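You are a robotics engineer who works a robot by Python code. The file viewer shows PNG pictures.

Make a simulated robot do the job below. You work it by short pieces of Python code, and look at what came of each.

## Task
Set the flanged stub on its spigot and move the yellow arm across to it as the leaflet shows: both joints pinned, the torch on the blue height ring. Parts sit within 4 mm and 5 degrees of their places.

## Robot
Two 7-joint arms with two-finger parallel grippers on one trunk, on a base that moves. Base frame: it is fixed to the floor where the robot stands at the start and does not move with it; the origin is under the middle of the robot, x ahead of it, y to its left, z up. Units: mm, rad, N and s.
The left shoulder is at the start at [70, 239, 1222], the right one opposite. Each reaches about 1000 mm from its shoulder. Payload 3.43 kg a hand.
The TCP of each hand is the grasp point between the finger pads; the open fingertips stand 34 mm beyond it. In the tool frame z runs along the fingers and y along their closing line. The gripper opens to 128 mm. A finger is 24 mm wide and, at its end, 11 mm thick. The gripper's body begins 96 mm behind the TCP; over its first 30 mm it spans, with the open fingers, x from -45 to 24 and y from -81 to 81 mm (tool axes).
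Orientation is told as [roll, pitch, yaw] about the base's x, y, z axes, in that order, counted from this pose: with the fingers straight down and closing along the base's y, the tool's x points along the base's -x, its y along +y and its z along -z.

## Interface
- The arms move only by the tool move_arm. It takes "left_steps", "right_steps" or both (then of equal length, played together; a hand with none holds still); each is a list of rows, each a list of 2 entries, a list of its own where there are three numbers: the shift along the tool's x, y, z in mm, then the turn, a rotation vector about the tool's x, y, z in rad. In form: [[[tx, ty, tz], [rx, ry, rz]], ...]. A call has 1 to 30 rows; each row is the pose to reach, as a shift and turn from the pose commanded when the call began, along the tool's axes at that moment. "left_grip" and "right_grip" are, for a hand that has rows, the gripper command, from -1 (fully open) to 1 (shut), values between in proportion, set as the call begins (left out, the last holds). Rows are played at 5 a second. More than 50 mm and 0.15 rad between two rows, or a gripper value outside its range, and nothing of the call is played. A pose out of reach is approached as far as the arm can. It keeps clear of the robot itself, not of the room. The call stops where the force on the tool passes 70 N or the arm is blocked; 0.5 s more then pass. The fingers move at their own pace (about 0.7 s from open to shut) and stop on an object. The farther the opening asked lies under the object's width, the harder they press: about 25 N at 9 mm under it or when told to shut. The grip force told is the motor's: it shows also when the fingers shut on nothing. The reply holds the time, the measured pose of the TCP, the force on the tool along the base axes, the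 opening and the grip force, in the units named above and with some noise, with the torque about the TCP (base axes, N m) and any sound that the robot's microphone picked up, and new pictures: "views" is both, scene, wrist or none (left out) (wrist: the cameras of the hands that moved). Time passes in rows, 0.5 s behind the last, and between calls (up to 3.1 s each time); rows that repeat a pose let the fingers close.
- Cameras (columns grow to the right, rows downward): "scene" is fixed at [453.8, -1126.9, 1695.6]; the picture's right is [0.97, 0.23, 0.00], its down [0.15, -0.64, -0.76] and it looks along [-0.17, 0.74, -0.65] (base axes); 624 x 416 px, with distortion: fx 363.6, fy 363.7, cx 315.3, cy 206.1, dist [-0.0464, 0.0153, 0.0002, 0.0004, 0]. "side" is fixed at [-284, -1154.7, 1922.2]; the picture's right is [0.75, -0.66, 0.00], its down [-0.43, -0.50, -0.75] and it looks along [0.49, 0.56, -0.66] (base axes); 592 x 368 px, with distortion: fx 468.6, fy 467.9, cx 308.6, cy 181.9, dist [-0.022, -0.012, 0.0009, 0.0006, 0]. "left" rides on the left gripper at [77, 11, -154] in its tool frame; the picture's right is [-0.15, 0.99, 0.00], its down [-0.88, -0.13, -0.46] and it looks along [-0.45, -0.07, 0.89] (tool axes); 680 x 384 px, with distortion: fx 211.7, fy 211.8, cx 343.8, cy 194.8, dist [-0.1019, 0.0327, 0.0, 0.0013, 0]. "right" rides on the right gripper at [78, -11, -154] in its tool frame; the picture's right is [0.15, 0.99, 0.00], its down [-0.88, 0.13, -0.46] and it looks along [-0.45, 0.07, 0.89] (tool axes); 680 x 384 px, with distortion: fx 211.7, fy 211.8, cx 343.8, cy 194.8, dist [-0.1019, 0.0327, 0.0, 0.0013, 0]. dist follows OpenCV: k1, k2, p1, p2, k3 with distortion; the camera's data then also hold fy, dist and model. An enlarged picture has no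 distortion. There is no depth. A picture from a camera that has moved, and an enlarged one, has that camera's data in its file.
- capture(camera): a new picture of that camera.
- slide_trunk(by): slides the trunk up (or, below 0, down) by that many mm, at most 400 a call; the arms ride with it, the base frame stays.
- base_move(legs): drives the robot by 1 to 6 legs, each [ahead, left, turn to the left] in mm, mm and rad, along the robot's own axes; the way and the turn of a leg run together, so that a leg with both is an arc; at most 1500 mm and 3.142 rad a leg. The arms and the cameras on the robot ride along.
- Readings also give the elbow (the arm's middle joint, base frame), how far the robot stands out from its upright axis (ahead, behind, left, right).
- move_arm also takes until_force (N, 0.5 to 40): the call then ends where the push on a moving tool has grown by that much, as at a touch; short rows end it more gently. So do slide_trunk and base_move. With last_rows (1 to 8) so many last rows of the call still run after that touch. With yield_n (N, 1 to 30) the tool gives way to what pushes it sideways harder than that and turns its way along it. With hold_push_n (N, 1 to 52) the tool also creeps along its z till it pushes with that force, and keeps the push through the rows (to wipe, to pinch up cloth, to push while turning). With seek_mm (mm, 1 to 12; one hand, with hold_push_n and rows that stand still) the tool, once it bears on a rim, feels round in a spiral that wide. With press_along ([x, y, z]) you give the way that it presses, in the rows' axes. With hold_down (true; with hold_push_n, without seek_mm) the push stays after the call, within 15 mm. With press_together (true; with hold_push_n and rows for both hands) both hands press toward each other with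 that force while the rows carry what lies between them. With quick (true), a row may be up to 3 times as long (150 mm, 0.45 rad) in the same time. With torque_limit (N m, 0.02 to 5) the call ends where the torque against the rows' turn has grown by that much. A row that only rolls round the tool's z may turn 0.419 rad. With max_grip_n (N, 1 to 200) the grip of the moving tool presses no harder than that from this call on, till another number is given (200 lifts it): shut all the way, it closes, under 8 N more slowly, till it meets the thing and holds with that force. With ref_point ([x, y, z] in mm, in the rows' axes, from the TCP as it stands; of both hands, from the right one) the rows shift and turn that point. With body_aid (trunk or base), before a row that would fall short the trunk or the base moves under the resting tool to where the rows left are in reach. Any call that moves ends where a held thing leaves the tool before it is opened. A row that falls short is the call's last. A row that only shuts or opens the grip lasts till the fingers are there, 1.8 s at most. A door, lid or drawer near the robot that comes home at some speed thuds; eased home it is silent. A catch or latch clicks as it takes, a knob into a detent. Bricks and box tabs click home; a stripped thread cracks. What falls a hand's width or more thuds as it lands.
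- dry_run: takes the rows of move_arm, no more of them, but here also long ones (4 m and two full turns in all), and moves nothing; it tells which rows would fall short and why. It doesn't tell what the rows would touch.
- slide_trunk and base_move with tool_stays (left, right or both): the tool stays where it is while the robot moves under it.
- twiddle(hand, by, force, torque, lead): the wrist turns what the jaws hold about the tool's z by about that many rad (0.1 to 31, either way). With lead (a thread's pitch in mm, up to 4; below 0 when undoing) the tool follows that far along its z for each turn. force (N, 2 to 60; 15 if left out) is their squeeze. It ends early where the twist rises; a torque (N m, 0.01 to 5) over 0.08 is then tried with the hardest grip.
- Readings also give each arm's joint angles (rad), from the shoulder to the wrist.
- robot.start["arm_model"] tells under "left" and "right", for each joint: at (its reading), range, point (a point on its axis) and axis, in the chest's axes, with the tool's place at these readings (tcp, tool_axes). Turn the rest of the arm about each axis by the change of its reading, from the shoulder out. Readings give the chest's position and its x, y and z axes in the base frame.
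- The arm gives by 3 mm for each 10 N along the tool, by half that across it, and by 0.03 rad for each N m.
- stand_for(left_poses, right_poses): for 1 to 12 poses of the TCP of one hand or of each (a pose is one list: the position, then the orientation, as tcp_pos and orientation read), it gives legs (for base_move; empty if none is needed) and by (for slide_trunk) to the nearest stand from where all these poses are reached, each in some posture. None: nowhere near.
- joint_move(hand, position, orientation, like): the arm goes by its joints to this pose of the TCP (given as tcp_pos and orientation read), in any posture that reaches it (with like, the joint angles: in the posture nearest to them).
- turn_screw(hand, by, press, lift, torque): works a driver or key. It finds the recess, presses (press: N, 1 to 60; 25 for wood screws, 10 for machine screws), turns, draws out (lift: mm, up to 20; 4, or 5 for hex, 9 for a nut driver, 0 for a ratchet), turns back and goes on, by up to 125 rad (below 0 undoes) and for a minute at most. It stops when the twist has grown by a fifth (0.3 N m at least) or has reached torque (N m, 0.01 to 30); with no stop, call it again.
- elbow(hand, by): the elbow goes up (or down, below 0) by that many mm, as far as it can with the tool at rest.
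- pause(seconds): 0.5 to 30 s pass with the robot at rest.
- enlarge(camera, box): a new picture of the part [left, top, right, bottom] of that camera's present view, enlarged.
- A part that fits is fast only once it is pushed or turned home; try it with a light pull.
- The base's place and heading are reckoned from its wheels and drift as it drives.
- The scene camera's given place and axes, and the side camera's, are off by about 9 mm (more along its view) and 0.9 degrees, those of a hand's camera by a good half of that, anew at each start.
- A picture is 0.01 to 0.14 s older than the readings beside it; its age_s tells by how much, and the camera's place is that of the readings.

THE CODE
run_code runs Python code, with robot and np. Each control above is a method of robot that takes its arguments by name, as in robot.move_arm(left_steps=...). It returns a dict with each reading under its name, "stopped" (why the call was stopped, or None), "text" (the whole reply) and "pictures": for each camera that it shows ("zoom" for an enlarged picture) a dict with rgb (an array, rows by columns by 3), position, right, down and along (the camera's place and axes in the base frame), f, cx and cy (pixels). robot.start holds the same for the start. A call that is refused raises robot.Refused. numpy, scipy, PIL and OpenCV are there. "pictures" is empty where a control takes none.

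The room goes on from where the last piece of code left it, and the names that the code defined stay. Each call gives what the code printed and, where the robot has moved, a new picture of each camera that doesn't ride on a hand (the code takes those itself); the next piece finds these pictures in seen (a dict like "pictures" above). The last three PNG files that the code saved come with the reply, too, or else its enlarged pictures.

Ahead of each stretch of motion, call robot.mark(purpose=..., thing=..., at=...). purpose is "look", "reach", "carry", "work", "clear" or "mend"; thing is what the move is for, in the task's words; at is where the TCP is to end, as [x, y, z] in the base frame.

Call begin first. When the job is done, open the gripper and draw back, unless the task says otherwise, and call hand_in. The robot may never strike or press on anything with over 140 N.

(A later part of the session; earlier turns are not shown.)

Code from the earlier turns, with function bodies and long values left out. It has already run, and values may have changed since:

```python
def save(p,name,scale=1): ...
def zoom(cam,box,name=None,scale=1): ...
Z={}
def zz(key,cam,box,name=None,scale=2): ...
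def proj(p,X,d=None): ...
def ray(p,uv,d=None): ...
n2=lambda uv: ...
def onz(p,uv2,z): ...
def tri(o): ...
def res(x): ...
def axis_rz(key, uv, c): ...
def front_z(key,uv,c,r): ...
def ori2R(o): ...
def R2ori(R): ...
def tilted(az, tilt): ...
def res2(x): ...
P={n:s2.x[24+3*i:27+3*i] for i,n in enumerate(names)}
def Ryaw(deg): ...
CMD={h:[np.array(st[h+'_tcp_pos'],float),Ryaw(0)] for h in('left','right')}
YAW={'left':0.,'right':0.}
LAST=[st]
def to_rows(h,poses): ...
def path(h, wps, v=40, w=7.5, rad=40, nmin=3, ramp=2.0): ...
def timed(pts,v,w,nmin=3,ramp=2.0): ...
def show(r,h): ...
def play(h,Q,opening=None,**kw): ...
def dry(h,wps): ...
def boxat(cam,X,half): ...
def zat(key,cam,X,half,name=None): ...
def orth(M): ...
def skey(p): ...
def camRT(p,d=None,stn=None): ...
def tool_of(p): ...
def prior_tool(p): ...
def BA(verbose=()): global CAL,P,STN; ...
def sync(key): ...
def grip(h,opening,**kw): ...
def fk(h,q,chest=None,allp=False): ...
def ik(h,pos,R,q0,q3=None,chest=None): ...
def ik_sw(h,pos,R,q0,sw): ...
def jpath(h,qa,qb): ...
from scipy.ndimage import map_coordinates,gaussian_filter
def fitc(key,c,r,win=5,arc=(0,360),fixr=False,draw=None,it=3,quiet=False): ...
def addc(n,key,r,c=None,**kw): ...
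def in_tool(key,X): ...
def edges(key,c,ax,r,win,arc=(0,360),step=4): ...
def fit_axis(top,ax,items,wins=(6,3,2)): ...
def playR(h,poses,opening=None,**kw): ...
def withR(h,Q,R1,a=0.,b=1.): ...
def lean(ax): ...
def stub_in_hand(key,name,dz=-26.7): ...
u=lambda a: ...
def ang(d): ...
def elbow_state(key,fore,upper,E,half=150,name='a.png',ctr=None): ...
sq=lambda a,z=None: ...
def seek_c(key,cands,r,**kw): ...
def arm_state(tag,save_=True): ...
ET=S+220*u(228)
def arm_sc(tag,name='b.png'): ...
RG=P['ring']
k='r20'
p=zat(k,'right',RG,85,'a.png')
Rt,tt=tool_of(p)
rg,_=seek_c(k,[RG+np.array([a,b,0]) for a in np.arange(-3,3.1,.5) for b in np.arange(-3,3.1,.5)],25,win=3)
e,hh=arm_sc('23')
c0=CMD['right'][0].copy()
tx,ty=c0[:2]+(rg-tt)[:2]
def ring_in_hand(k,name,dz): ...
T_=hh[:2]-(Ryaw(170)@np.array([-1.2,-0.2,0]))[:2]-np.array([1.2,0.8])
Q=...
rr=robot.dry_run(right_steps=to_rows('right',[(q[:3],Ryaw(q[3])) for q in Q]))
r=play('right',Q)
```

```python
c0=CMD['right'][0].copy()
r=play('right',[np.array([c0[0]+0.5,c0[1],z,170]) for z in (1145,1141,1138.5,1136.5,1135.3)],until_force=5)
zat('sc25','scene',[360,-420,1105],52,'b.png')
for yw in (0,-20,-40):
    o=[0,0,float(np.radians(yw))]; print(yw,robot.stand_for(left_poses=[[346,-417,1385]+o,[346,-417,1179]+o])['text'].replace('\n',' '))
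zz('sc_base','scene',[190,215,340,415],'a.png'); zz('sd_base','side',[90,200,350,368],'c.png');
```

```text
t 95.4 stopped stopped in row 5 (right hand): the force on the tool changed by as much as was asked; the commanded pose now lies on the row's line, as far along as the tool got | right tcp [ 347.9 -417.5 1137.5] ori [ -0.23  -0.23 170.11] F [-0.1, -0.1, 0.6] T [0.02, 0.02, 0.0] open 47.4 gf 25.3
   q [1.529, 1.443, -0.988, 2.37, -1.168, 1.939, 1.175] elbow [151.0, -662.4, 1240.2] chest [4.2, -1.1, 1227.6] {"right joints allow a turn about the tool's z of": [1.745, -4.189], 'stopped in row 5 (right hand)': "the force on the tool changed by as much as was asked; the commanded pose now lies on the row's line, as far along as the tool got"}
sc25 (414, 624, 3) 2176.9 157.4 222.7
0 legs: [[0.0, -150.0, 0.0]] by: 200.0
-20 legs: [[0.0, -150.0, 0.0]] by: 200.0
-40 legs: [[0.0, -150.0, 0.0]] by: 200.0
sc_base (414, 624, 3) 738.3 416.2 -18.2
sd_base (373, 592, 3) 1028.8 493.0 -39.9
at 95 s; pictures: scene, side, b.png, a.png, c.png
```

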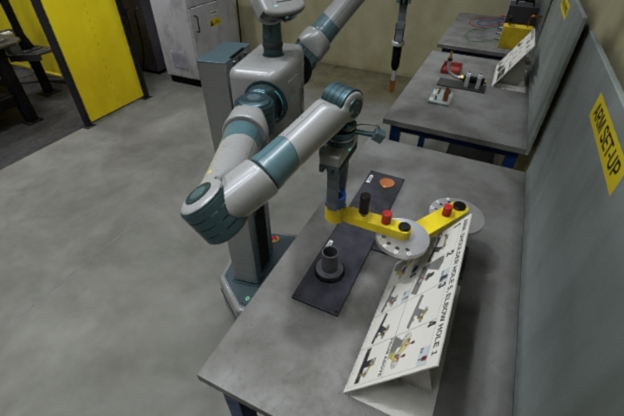

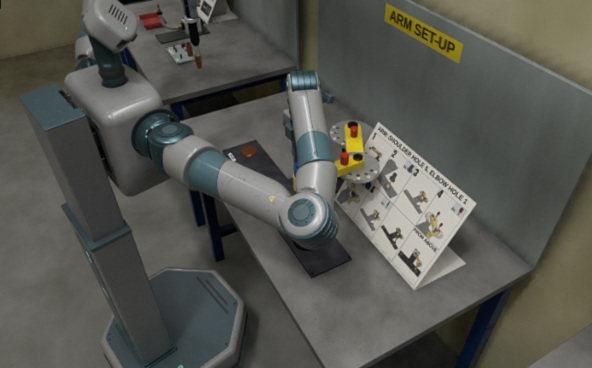

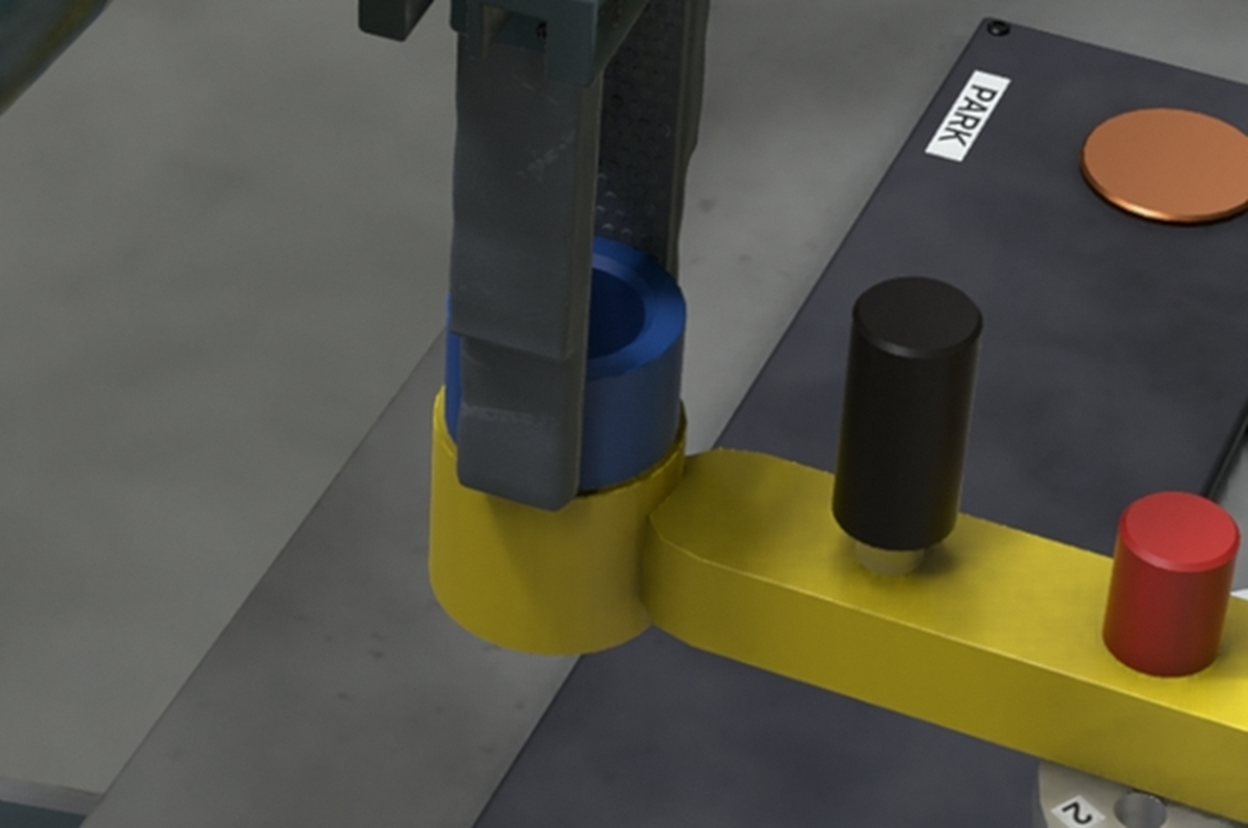

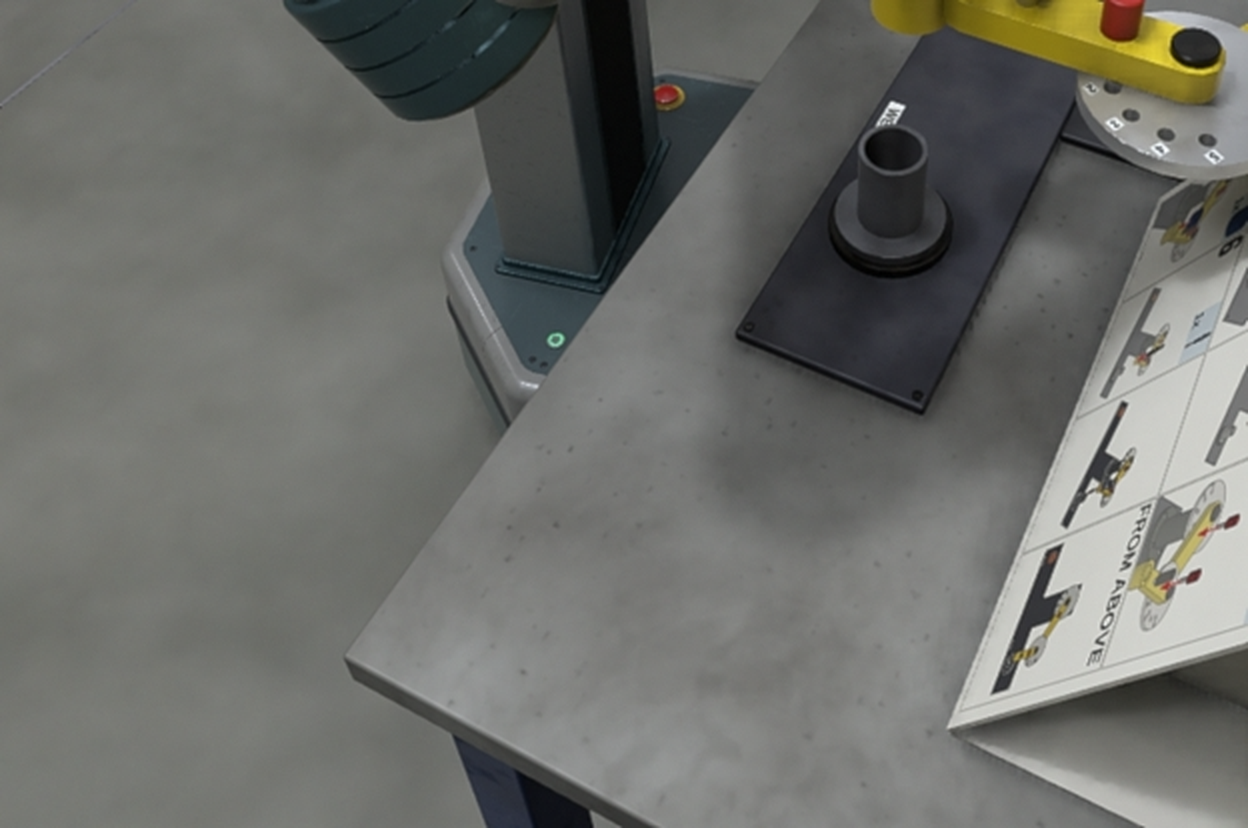

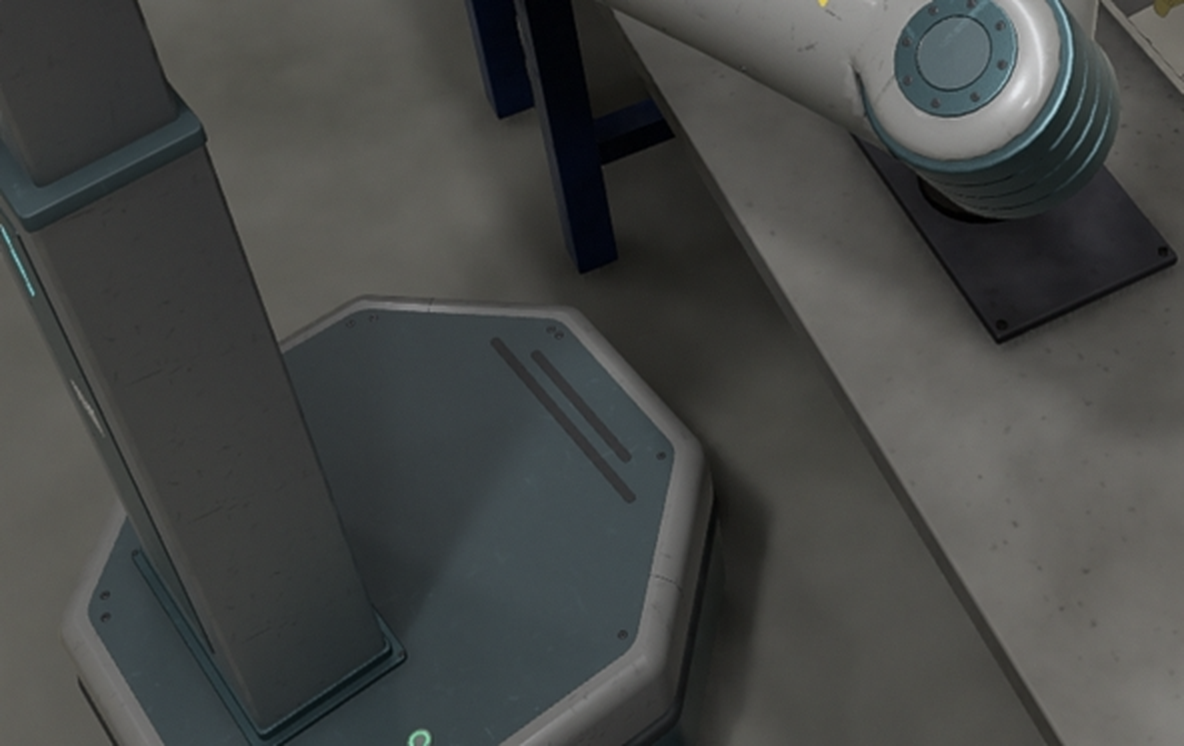

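```python
robot.mark(purpose='clear',thing='blue height ring',at=[347,-417,1297])
r=grip('right',80)
r=robot.slide_trunk(by=160); LAST[0]=r; show(r,'right'); show(r,'left')
k='sc26'; zat(k,'scene',[435,-440,1095],60,'b.png')
e,_=fitc(k,np.append(ET,1095),15,win=4,arc=(-5,175),fixr=True); rg,_=fitc(k,np.append(hh[:2],1128.5),24.8,win=4)
zat('r24','right',[346,-417,1128],70,'a.png');
```

```text
t 96.0 stopped None | right tcp [ 348.6 -416.4 1138.4] ori [  0.4    0.11 170.11] F [-0.6, -0.2, 0.0] T [-0.03, 0.02, -0.03] open 80.2 gf 0.1
   q [1.531, 1.438, -0.988, 2.374, -1.171, 1.944, 1.182] elbow [154.2, -662.8, 1242.3] chest [4.4, -1.0, 1227.7] {"right joints allow a turn about the tool's z of": [1.745, -4.189]}
t 98.7 stopped None | right tcp [ 348.5 -416.5 1298.5] ori [  0.29   0.11 170.05] F [-0.9, -0.5, 0.0] T [0.0, 0.01, 0.0] open 80.2 gf 0.1
   q [1.553, 1.442, -1.018, 2.375, -1.173, 1.937, 1.178] elbow [151.7, -660.8, 1404.8] chest [4.8, 0.0, 1386.8] {}
t 98.7 stopped None | left tcp [ 432.5  251.1 1519.5] ori [ 0.   -0.11  0.  ] F [-0.6, 0.2, -4.7] T [0.02, -0.02, 0.0] open 31.3 gf 25.5
   q [2.473, 0.808, -1.712, 1.868, -0.819, 1.868, -2.009] elbow [271.2, 527.5, 1637.4] chest [4.8, 0.0, 1386.8] {}
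sc26 (414, 624, 3) 1873.0 33.7 155.7
sc26 c [ 521.66 -454.55 1095.  ] r 15.0 n 60 / 60 med 0.09
sc26 c [ 345.46 -415.67 1128.5 ] r 24.98 n 104 / 120 med 0.15
r24 (385, 680, 3) 998.7 324.7 435.7
at 99 s; pictures: scene, side, b.png, a.png
```

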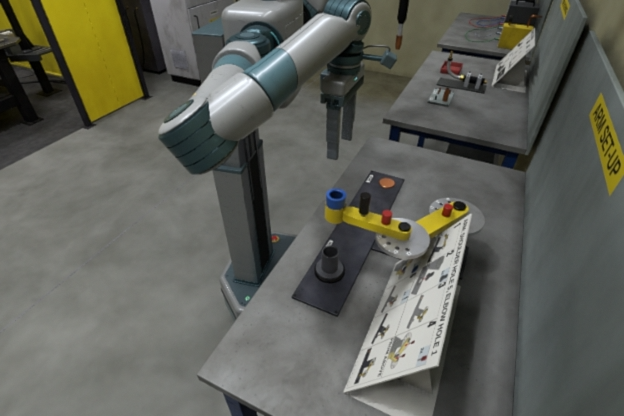

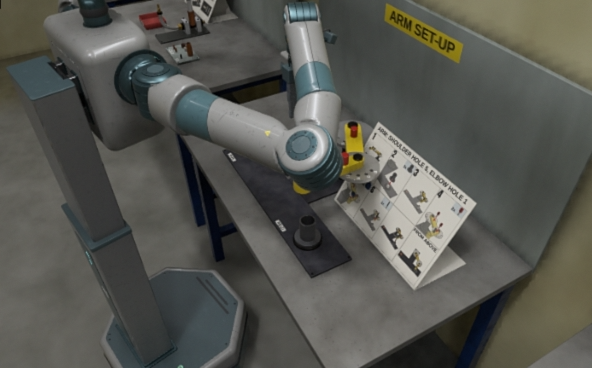

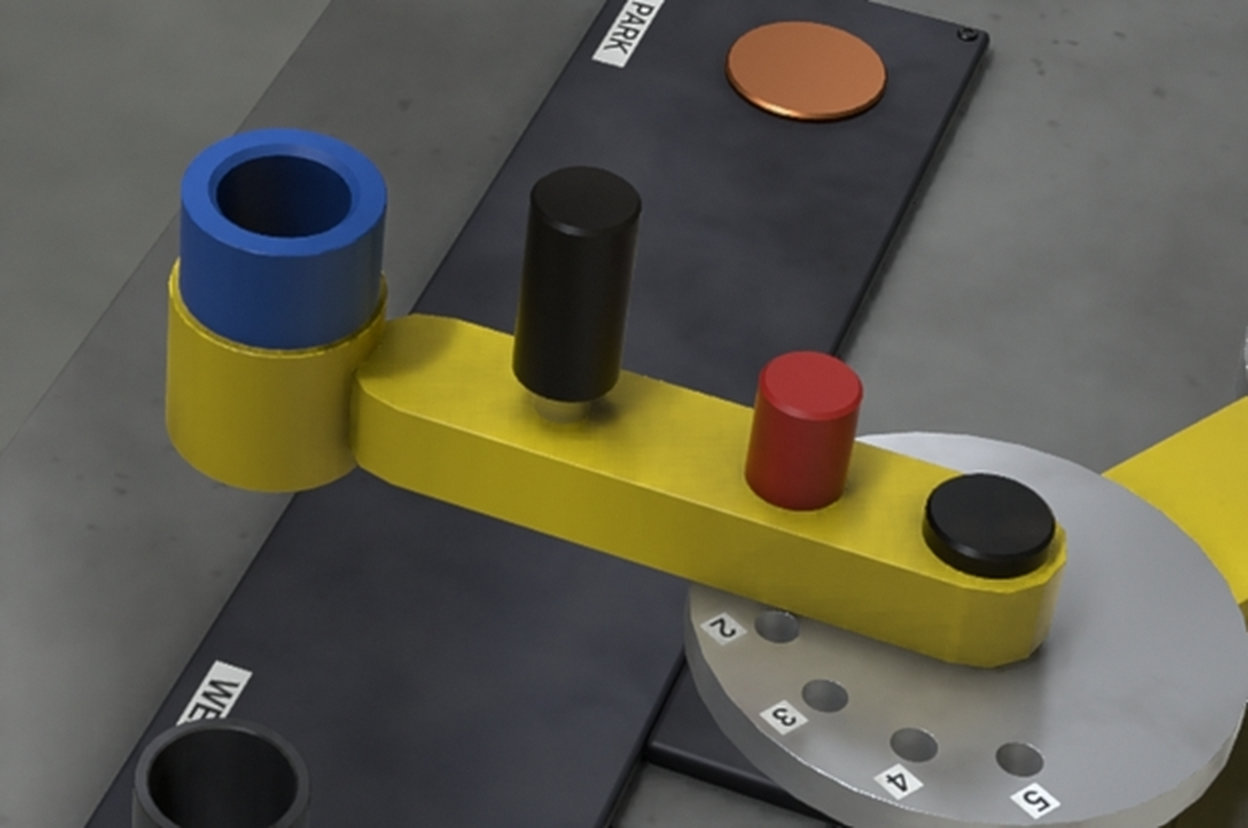

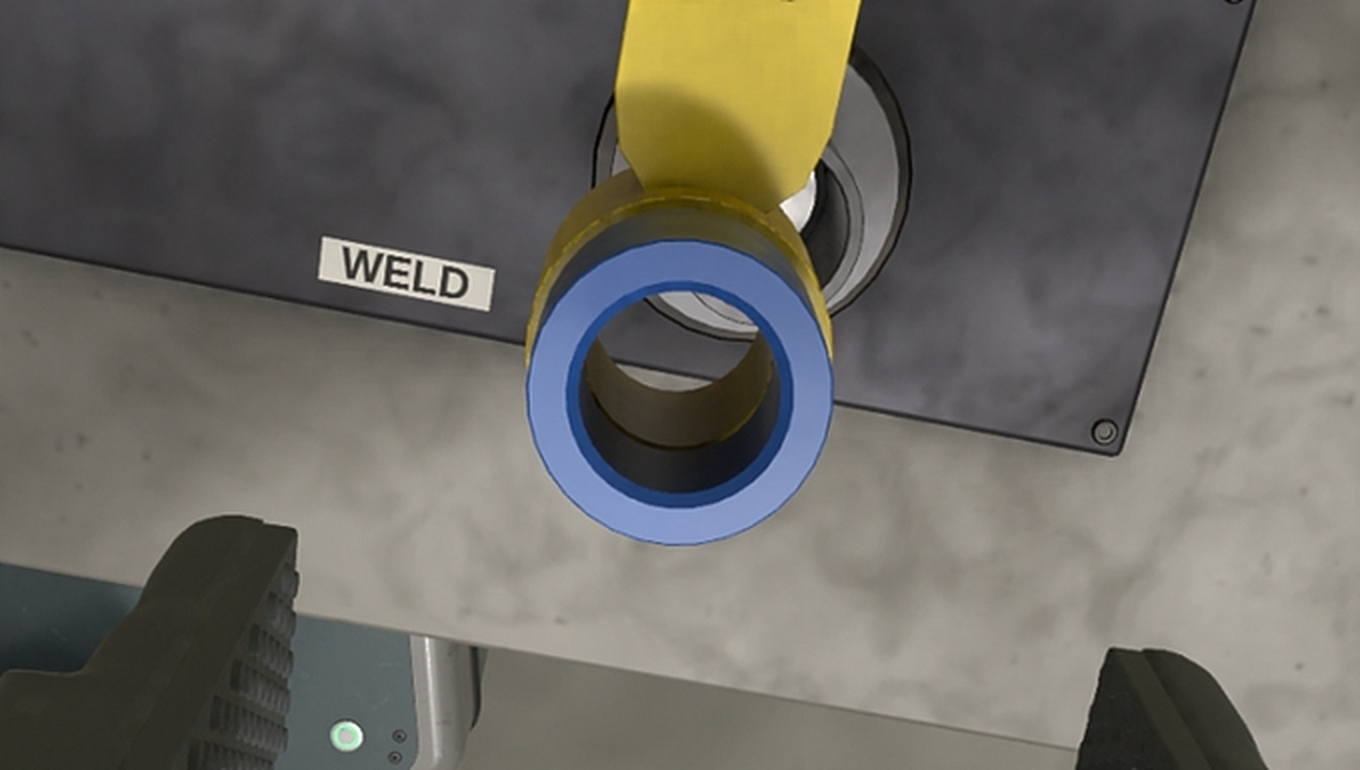

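```python
k='r24'
for n,uv in [('weld1',(321,236)),('weld2',(318,279)),('weld3',(495,269)),('weld4',(490,311)),('scrA',(1105,432))]: print(n,onz(Z[k],uv,P[n][2])-P[n])
fitc(k,onz(Z[k],(680,393),1128.5),24.8,win=3); fitc(k,[342.5,-440,869],45,win=4,arc=(200,290),fixr=True)
robot.mark(purpose='carry',thing='torch',at=[445,-122,1520])
r=robot.base_move(legs=[[0,-280,-0.21]]); LAST[0]=r; show(r,'left'); show(r,'right'); print(r['robot x, y, heading'])
p=zat('l14','left',[400,-420,1050],90,'a.png'); print(tool_of(p)[1],np.degrees(R2ori(tool_of(p)[0])))
p=zz('l15','left',[254,115,434,217],'b.png'); p['read']=LAST[0]
zat('sd27','side',[420,-430,1085],50,'c.png');
```

```text
weld1 [12.1  -2.81  0.  ]
weld2 [-11.84   1.91   0.  ]
weld3 [ 0.22 -0.49  0.  ]
weld4 [-0.03 -0.77  0.  ]
scrA [ 0.2  -0.36  0.  ]
r24 c [ 345.65 -417.15 1128.5 ] r 24.62 n 115 / 120 med 0.13
r24 c [ 343.45 -439.38  869.  ] r 45.0 n 19 / 30 med 0.15
t 101.2 stopped None | left tcp [ 447.9 -132.7 1519.7] ori [  0.23  -0.17 -12.26] F [0.2, -0.7, -5.6] T [0.04, -0.02, -0.03] open 31.3 gf 25.6
   q [2.473, 0.808, -1.712, 1.869, -0.817, 1.868, -2.009] elbow [348.2, 172.1, 1633.0] chest [-23.7, -288.3, 1387.9] {}
t 101.2 stopped None | right tcp [ 224.8 -767.1 1298.1] ori [  0.29   0.   157.96] F [0.7, 0.1, -0.2] T [0.02, -0.02, 0.01] open 80.2 gf 0.1
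   q [1.555, 1.442, -1.016, 2.375, -1.169, 1.939, 1.18] elbow [-18.1, -964.8, 1403.0] chest [-23.7, -288.3, 1387.9] {}
[-27.1, -284.1, -0.213]
l14 (385, 680, 3) 733.4 707.0 399.4
[ 446.1  -132.99 1519.17] [  0.19  -0.08 -12.11]
l15 (385, 680, 3) 775.2 339.9 301.7
sd27 (373, 592, 3) 2773.0 192.7 257.1
at 101 s; pictures: scene, side, a.png, b.png, c.png
```

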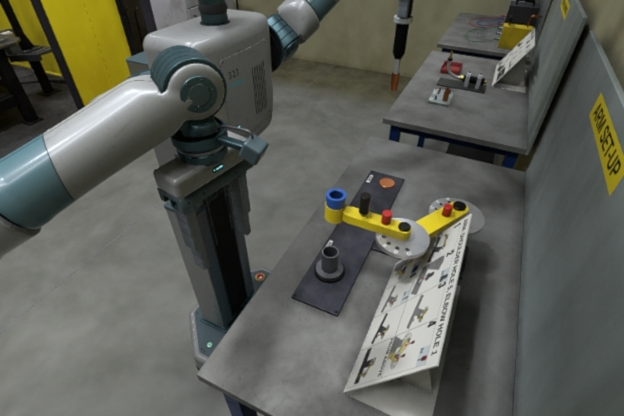

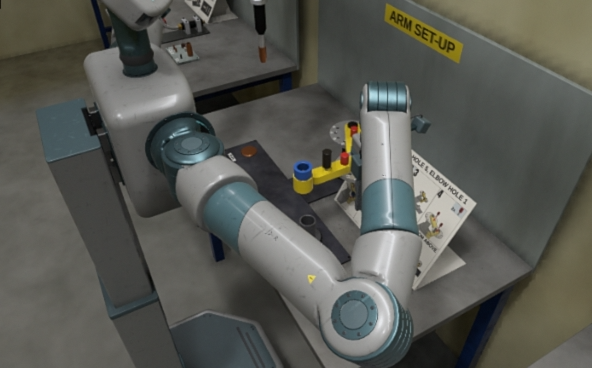

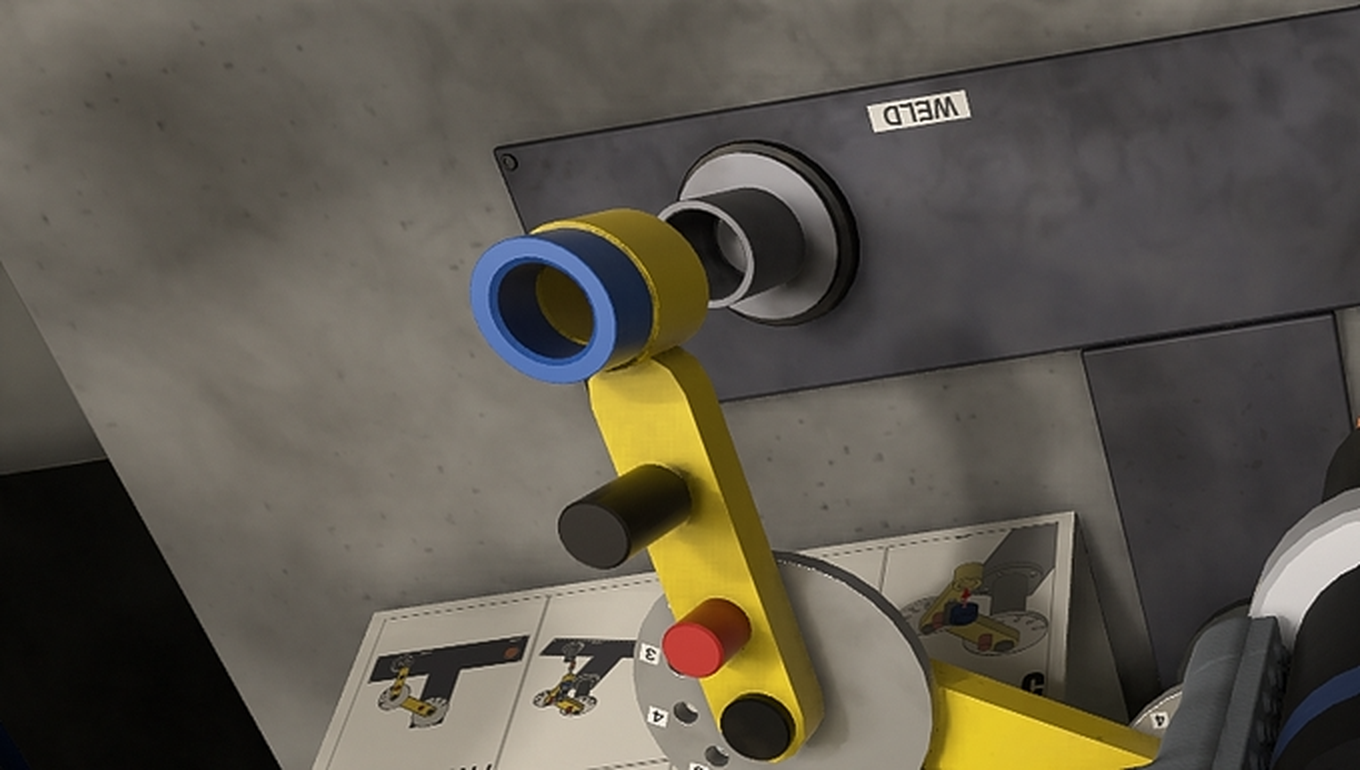

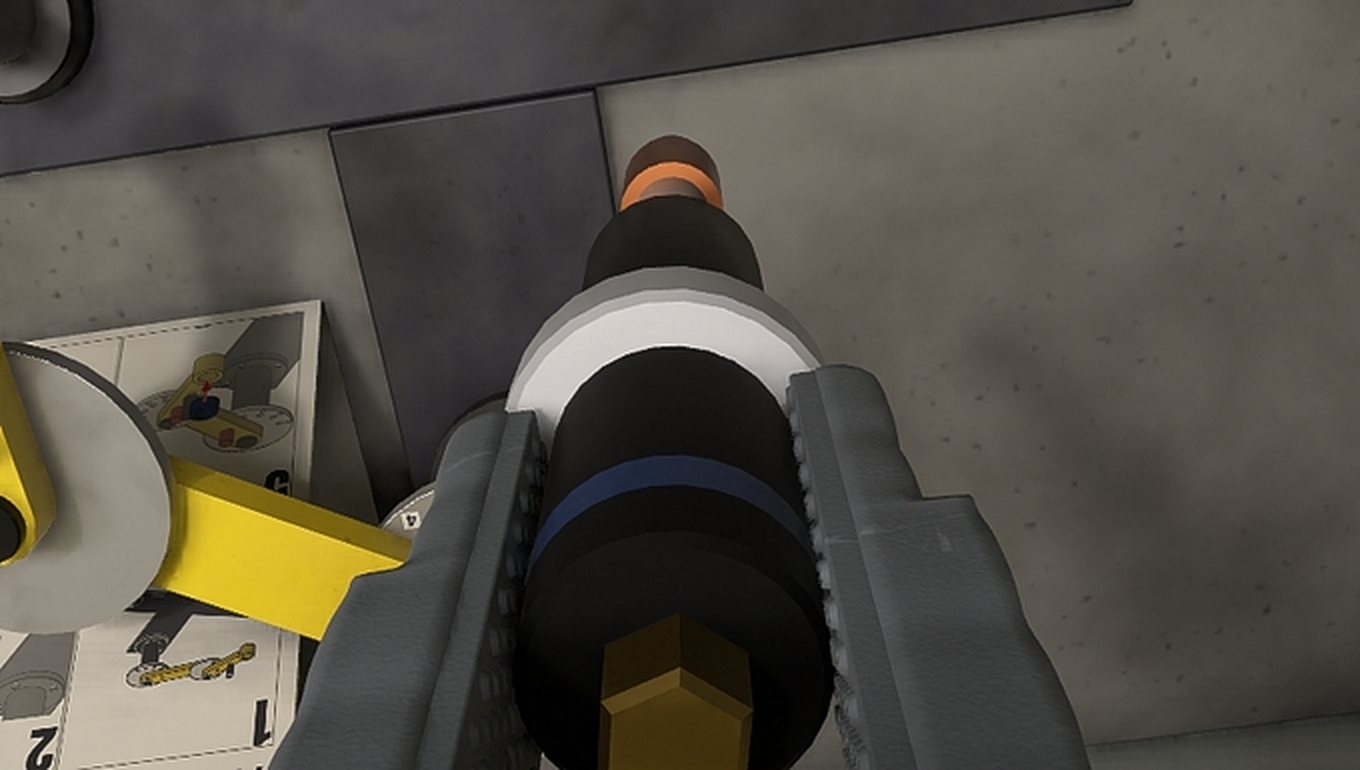

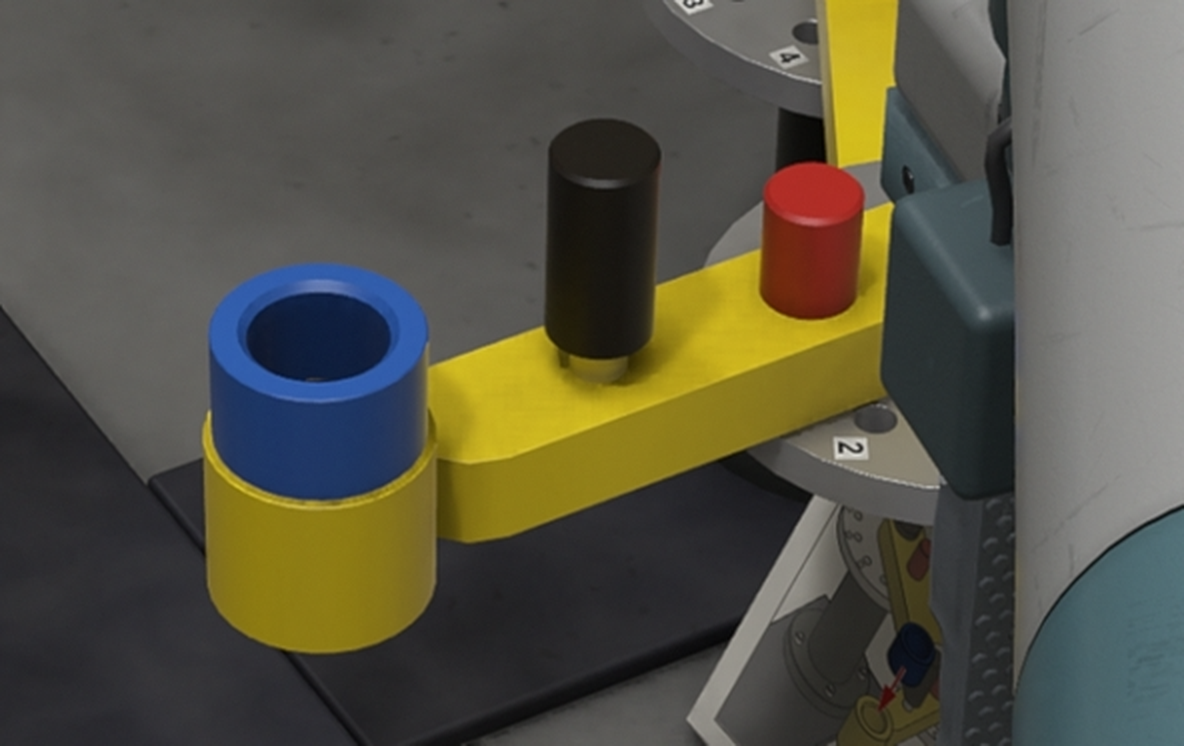

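```python
k='l14'; Rt,tt=tool_of(Z[k]); Rm,tm=prior_tool(Z[k])
rg,_=fitc(k,onz(Z[k],(545,309),1128.5),24.8,win=3)
CMD['left']=[tt.copy(),Rt.copy()]; YAW['left']=-12.1
Q=path('left',[[rg[0],rg[1],1420,-12],[rg[0],rg[1],1366,-12]],v=26,rad=45,ramp=3)
rr=robot.dry_run(left_steps=to_rows('left',[(q[:3],Ryaw(q[3])) for q in list(Q)+[np.array([rg[0],rg[1],1178,-12])]])); print(rr['text'],len(Q)); assert 'every row' in rr['text']
robot.mark(purpose='carry',thing='torch',at=[346,-417.5,1179])
r=play('left',Q)
p=zz('l16','left',[284,105,404,173],'a.png'); p['read']=LAST[0]; print(tool_of(p)[1],np.degrees(R2ori(tool_of(p)[0])))
zat('sc28','scene',[346,-417,1215],100,'b.png'); zat('sd28','side',[346,-417,1215],90,'c.png');
```

```text
l14 c [ 346.41 -421.1  1128.5 ] r 24.82 n 113 / 120 med 0.15
every row is in reach 17
t 105.6 stopped None | left tcp [ 348.1 -419.4 1365.8] ori [  0.11  -0.17 -12.15] F [-0.5, 0.1, -6.3] T [-0.02, -0.01, 0.04] open 31.3 gf 24.9
   q [2.332, 0.168, -1.752, 1.974, -0.876, 1.285, -1.51] elbow [408.6, -91.9, 1679.3] chest [-23.2, -288.4, 1387.4] {"left joints allow a turn about the tool's z of": [1.745, -5.411]}
l16 (385, 680, 3) 1158.6 339.6 504.3
[ 346.1  -419.31 1364.36] [  0.18   0.01 -12.05]
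sc28 (414, 624, 3) 1122.6 241.0 333.3
sd28 (373, 592, 3) 1537.6 314.4 321.3
at 106 s; pictures: scene, side, a.png, b.png, c.png
```

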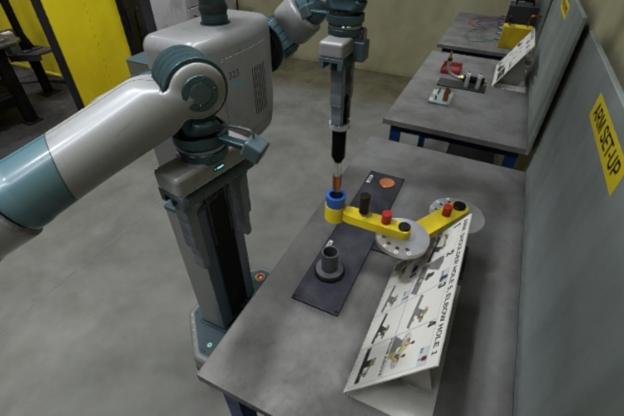

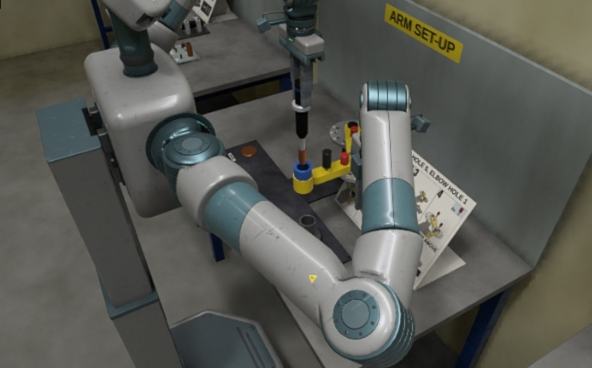

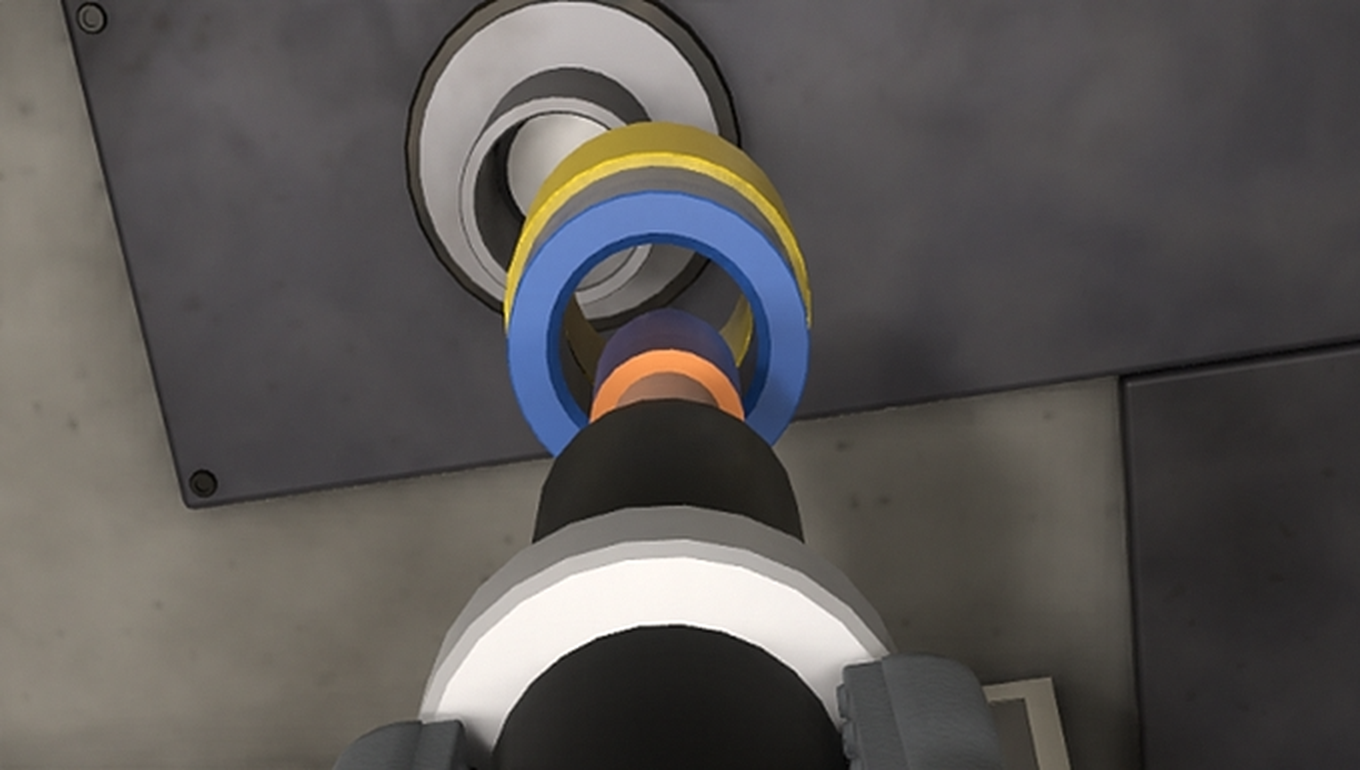

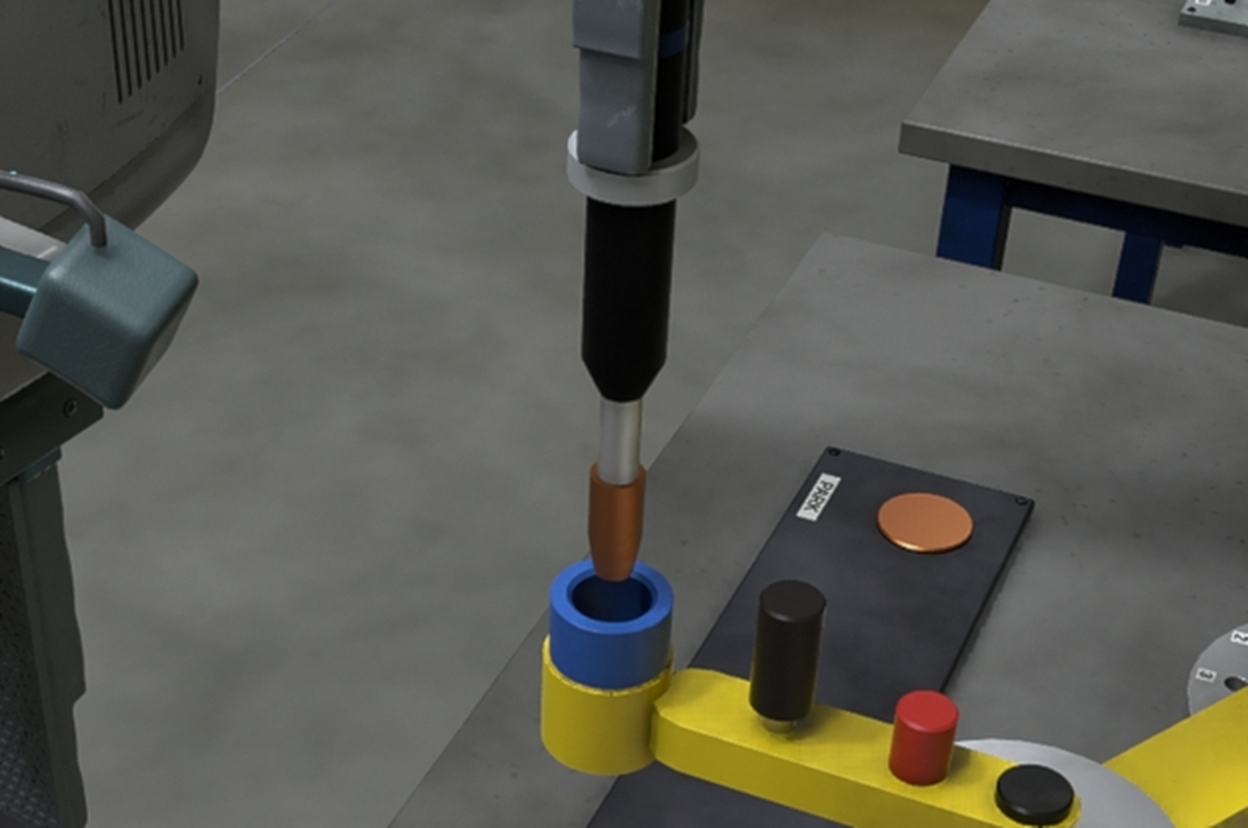

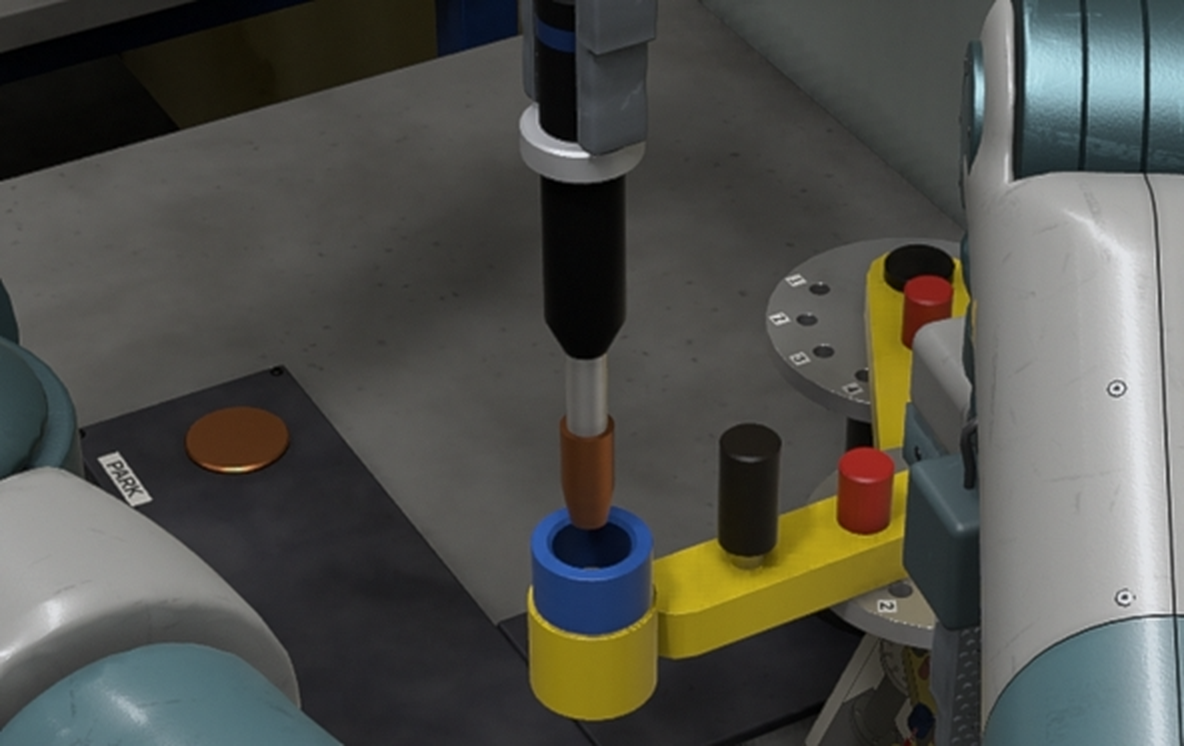

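```python
def cyl_xy(keys,c,r,zs,win=3.5):
    c=np.array(c[:2],float)
    for it in range(2):
        A=[];B=[];Wd=[]
        for key in keys:
            p=Z[key]
            if 'g' not in p: p['g']=gaussian_filter(np.sqrt(p['rgb'].astype(float)),(0.7,0.7,0))
            t=camRT(p)[1]; d=c-t[:2]; d/=np.linalg.norm(d); n=np.array([d[1],-d[0],0]); m=[]
            for sg in(-1,1):
                w=win if it==0 else 1.8; ss=sg*r+np.arange(-w,w,.05); g=0
                for z in zs:
                    X=np.append(c,z)+ss[:,None]*n; a=proj(p,X+.25*n); b=proj(p,X-.25*n)
                    g=g+np.linalg.norm([map_coordinates(p['g'][...,ch],a.T[::-1],order=3)-map_coordinates(p['g'][...,ch],b.T[::-1],order=3) for ch in range(3)],axis=0)
                m.append(ss[g.argmax()])
            A.append(n[:2]);B.append(np.mean(m));Wd.append(round(float(m[1]-m[0]),1))
        c=c+np.linalg.lstsq(np.array(A),np.array(B),rcond=None)[0]
    return c,Wd
ks=['sc28','sd28']
for nm,r_,zs_ in [('body hi',16,(1275,1280,1285)),('body lo',16,(1247,1252,1257)),('neck',7.5,(1198,1203,1208)),('noz',11,(1162,1167,1172)),('ring',25,(1112,1117,1122)),('holder',27,(1070,1080,1090))]:
    print(nm,cyl_xy(ks,(345.6,-415.5),r_,zs_))
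k='l16'; Rt,tt=tool_of(Z[k]); rg,_=fitc(k,onz(Z[k],(658,343),1128.5),24.8,win=3,arc=(60,290)); print(rg-tt)
nz,_=fitc(k,onz(Z[k],(668,428),tt[2]-179.5),11,win=3,arc=(95,250),fixr=True); print(nz-tt)
```

```text
body hi (array([ 344.7 , -415.28]), [31.2, 31.0])
body lo (array([ 344.81, -415.28]), [31.1, 31.1])
neck (array([ 345.17, -414.85]), [15.8, 15.8])
noz (array([ 345.22, -415.49]), [21.3, 21.3])
ring (array([ 345.49, -416.4 ]), [49.6, 48.8])
holder (array([ 344.62, -418.12]), [52.1, 54.5])
l16 c [ 346.07 -420.41 1128.5 ] r 24.71 n 69 / 77 med 0.07
[  -0.03   -1.1  -235.86]
l16 c [ 346.01 -419.02 1184.86] r 11.0 n 51 / 52 med 0.05
[  -0.09    0.29 -179.5 ]
at 106 s; pictures: none, as the robot has not moved
```

```python
c0=CMD['left'][0].copy(); tx,ty=c0[0]+0.9,c0[1]-1.8
r=play('left',path('left',[[tx,ty,1345,-12],[tx,ty,1272,-12]],v=20,rad=10))
zat('sc29','scene',[346,-417,1140],60,'b.png'); zat('sd29','side',[346,-417,1140],55,'c.png'); ks=['sc29','sd29']
b_,w_=cyl_xy(ks,(345.8,-416.8),16,(1158,1165,1172,1180)); g_,w2=cyl_xy(ks,(345.6,-416.4),25,(1112,1117,1122)); print(b_,w_,g_,w2)
d=np.array([345.9,-417.0])-b_; print(d)
if np.linalg.norm(d)<2.5 and not r['stopped']:
    tx+=d[0]; ty+=d[1]
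    robot.mark(purpose='carry',thing='torch',at=[346,-417.5,1179])
    r=play('left',[np.array([tx,ty,z,-12]) for z in list(np.arange(1268,1182,-5.))+[1180,1178,1176.5]],until_force=9)
    zat('sc30','scene',[346,-417,1070],90,'b.png'); zat('sd30','side',[346,-417,1070],80,'c.png'); zat('r30','right',[346,-417,1030],130,'a.png')
```

```text
t 107.5 stopped None | left tcp [ 347.4 -419.5 1273.7] ori [  0.11  -0.17 -12.15] F [-1.4, -0.5, -5.4] T [0.02, -0.01, 0.02] open 31.3 gf 24.6
   q [2.236, 0.119, -1.869, 2.084, -1.047, 1.114, -1.401] elbow [431.8, -116.2, 1645.4] chest [-23.2, -288.6, 1388.3] {"left joints allow a turn about the tool's z of": [1.745, -3.665]}
sc29 (414, 624, 3) 1874.9 199.6 285.0
sd29 (373, 592, 3) 2518.9 326.2 285.5
[ 345.57 -416.14] [31.6, 31.5] [ 345.83 -417.06] [49.4, 50.1]
[ 0.33 -0.86]
t 112.2 stopped None | left tcp [ 349.4 -420.4 1177.5] ori [  0.06  -0.17 -12.03] F [1.3, -0.2, -1.0] T [-0.06, 0.03, 0.01] open 31.3 gf 24.9
   q [2.124, 0.04, -2.016, 2.128, -1.253, 0.962, -1.279] elbow [454.7, -154.1, 1602.1] chest [-23.4, -288.2, 1386.1] {"left joints allow a turn about the tool's z of": [1.745, -2.793]}
sc30 (414, 624, 3) 1248.2 243.8 186.5
sd30 (373, 592, 3) 1731.3 316.7 182.6
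r30 (385, 680, 3) 508.3 798.2 396.4
at 112 s; pictures: scene, side, b.png, c.png, a.png
```

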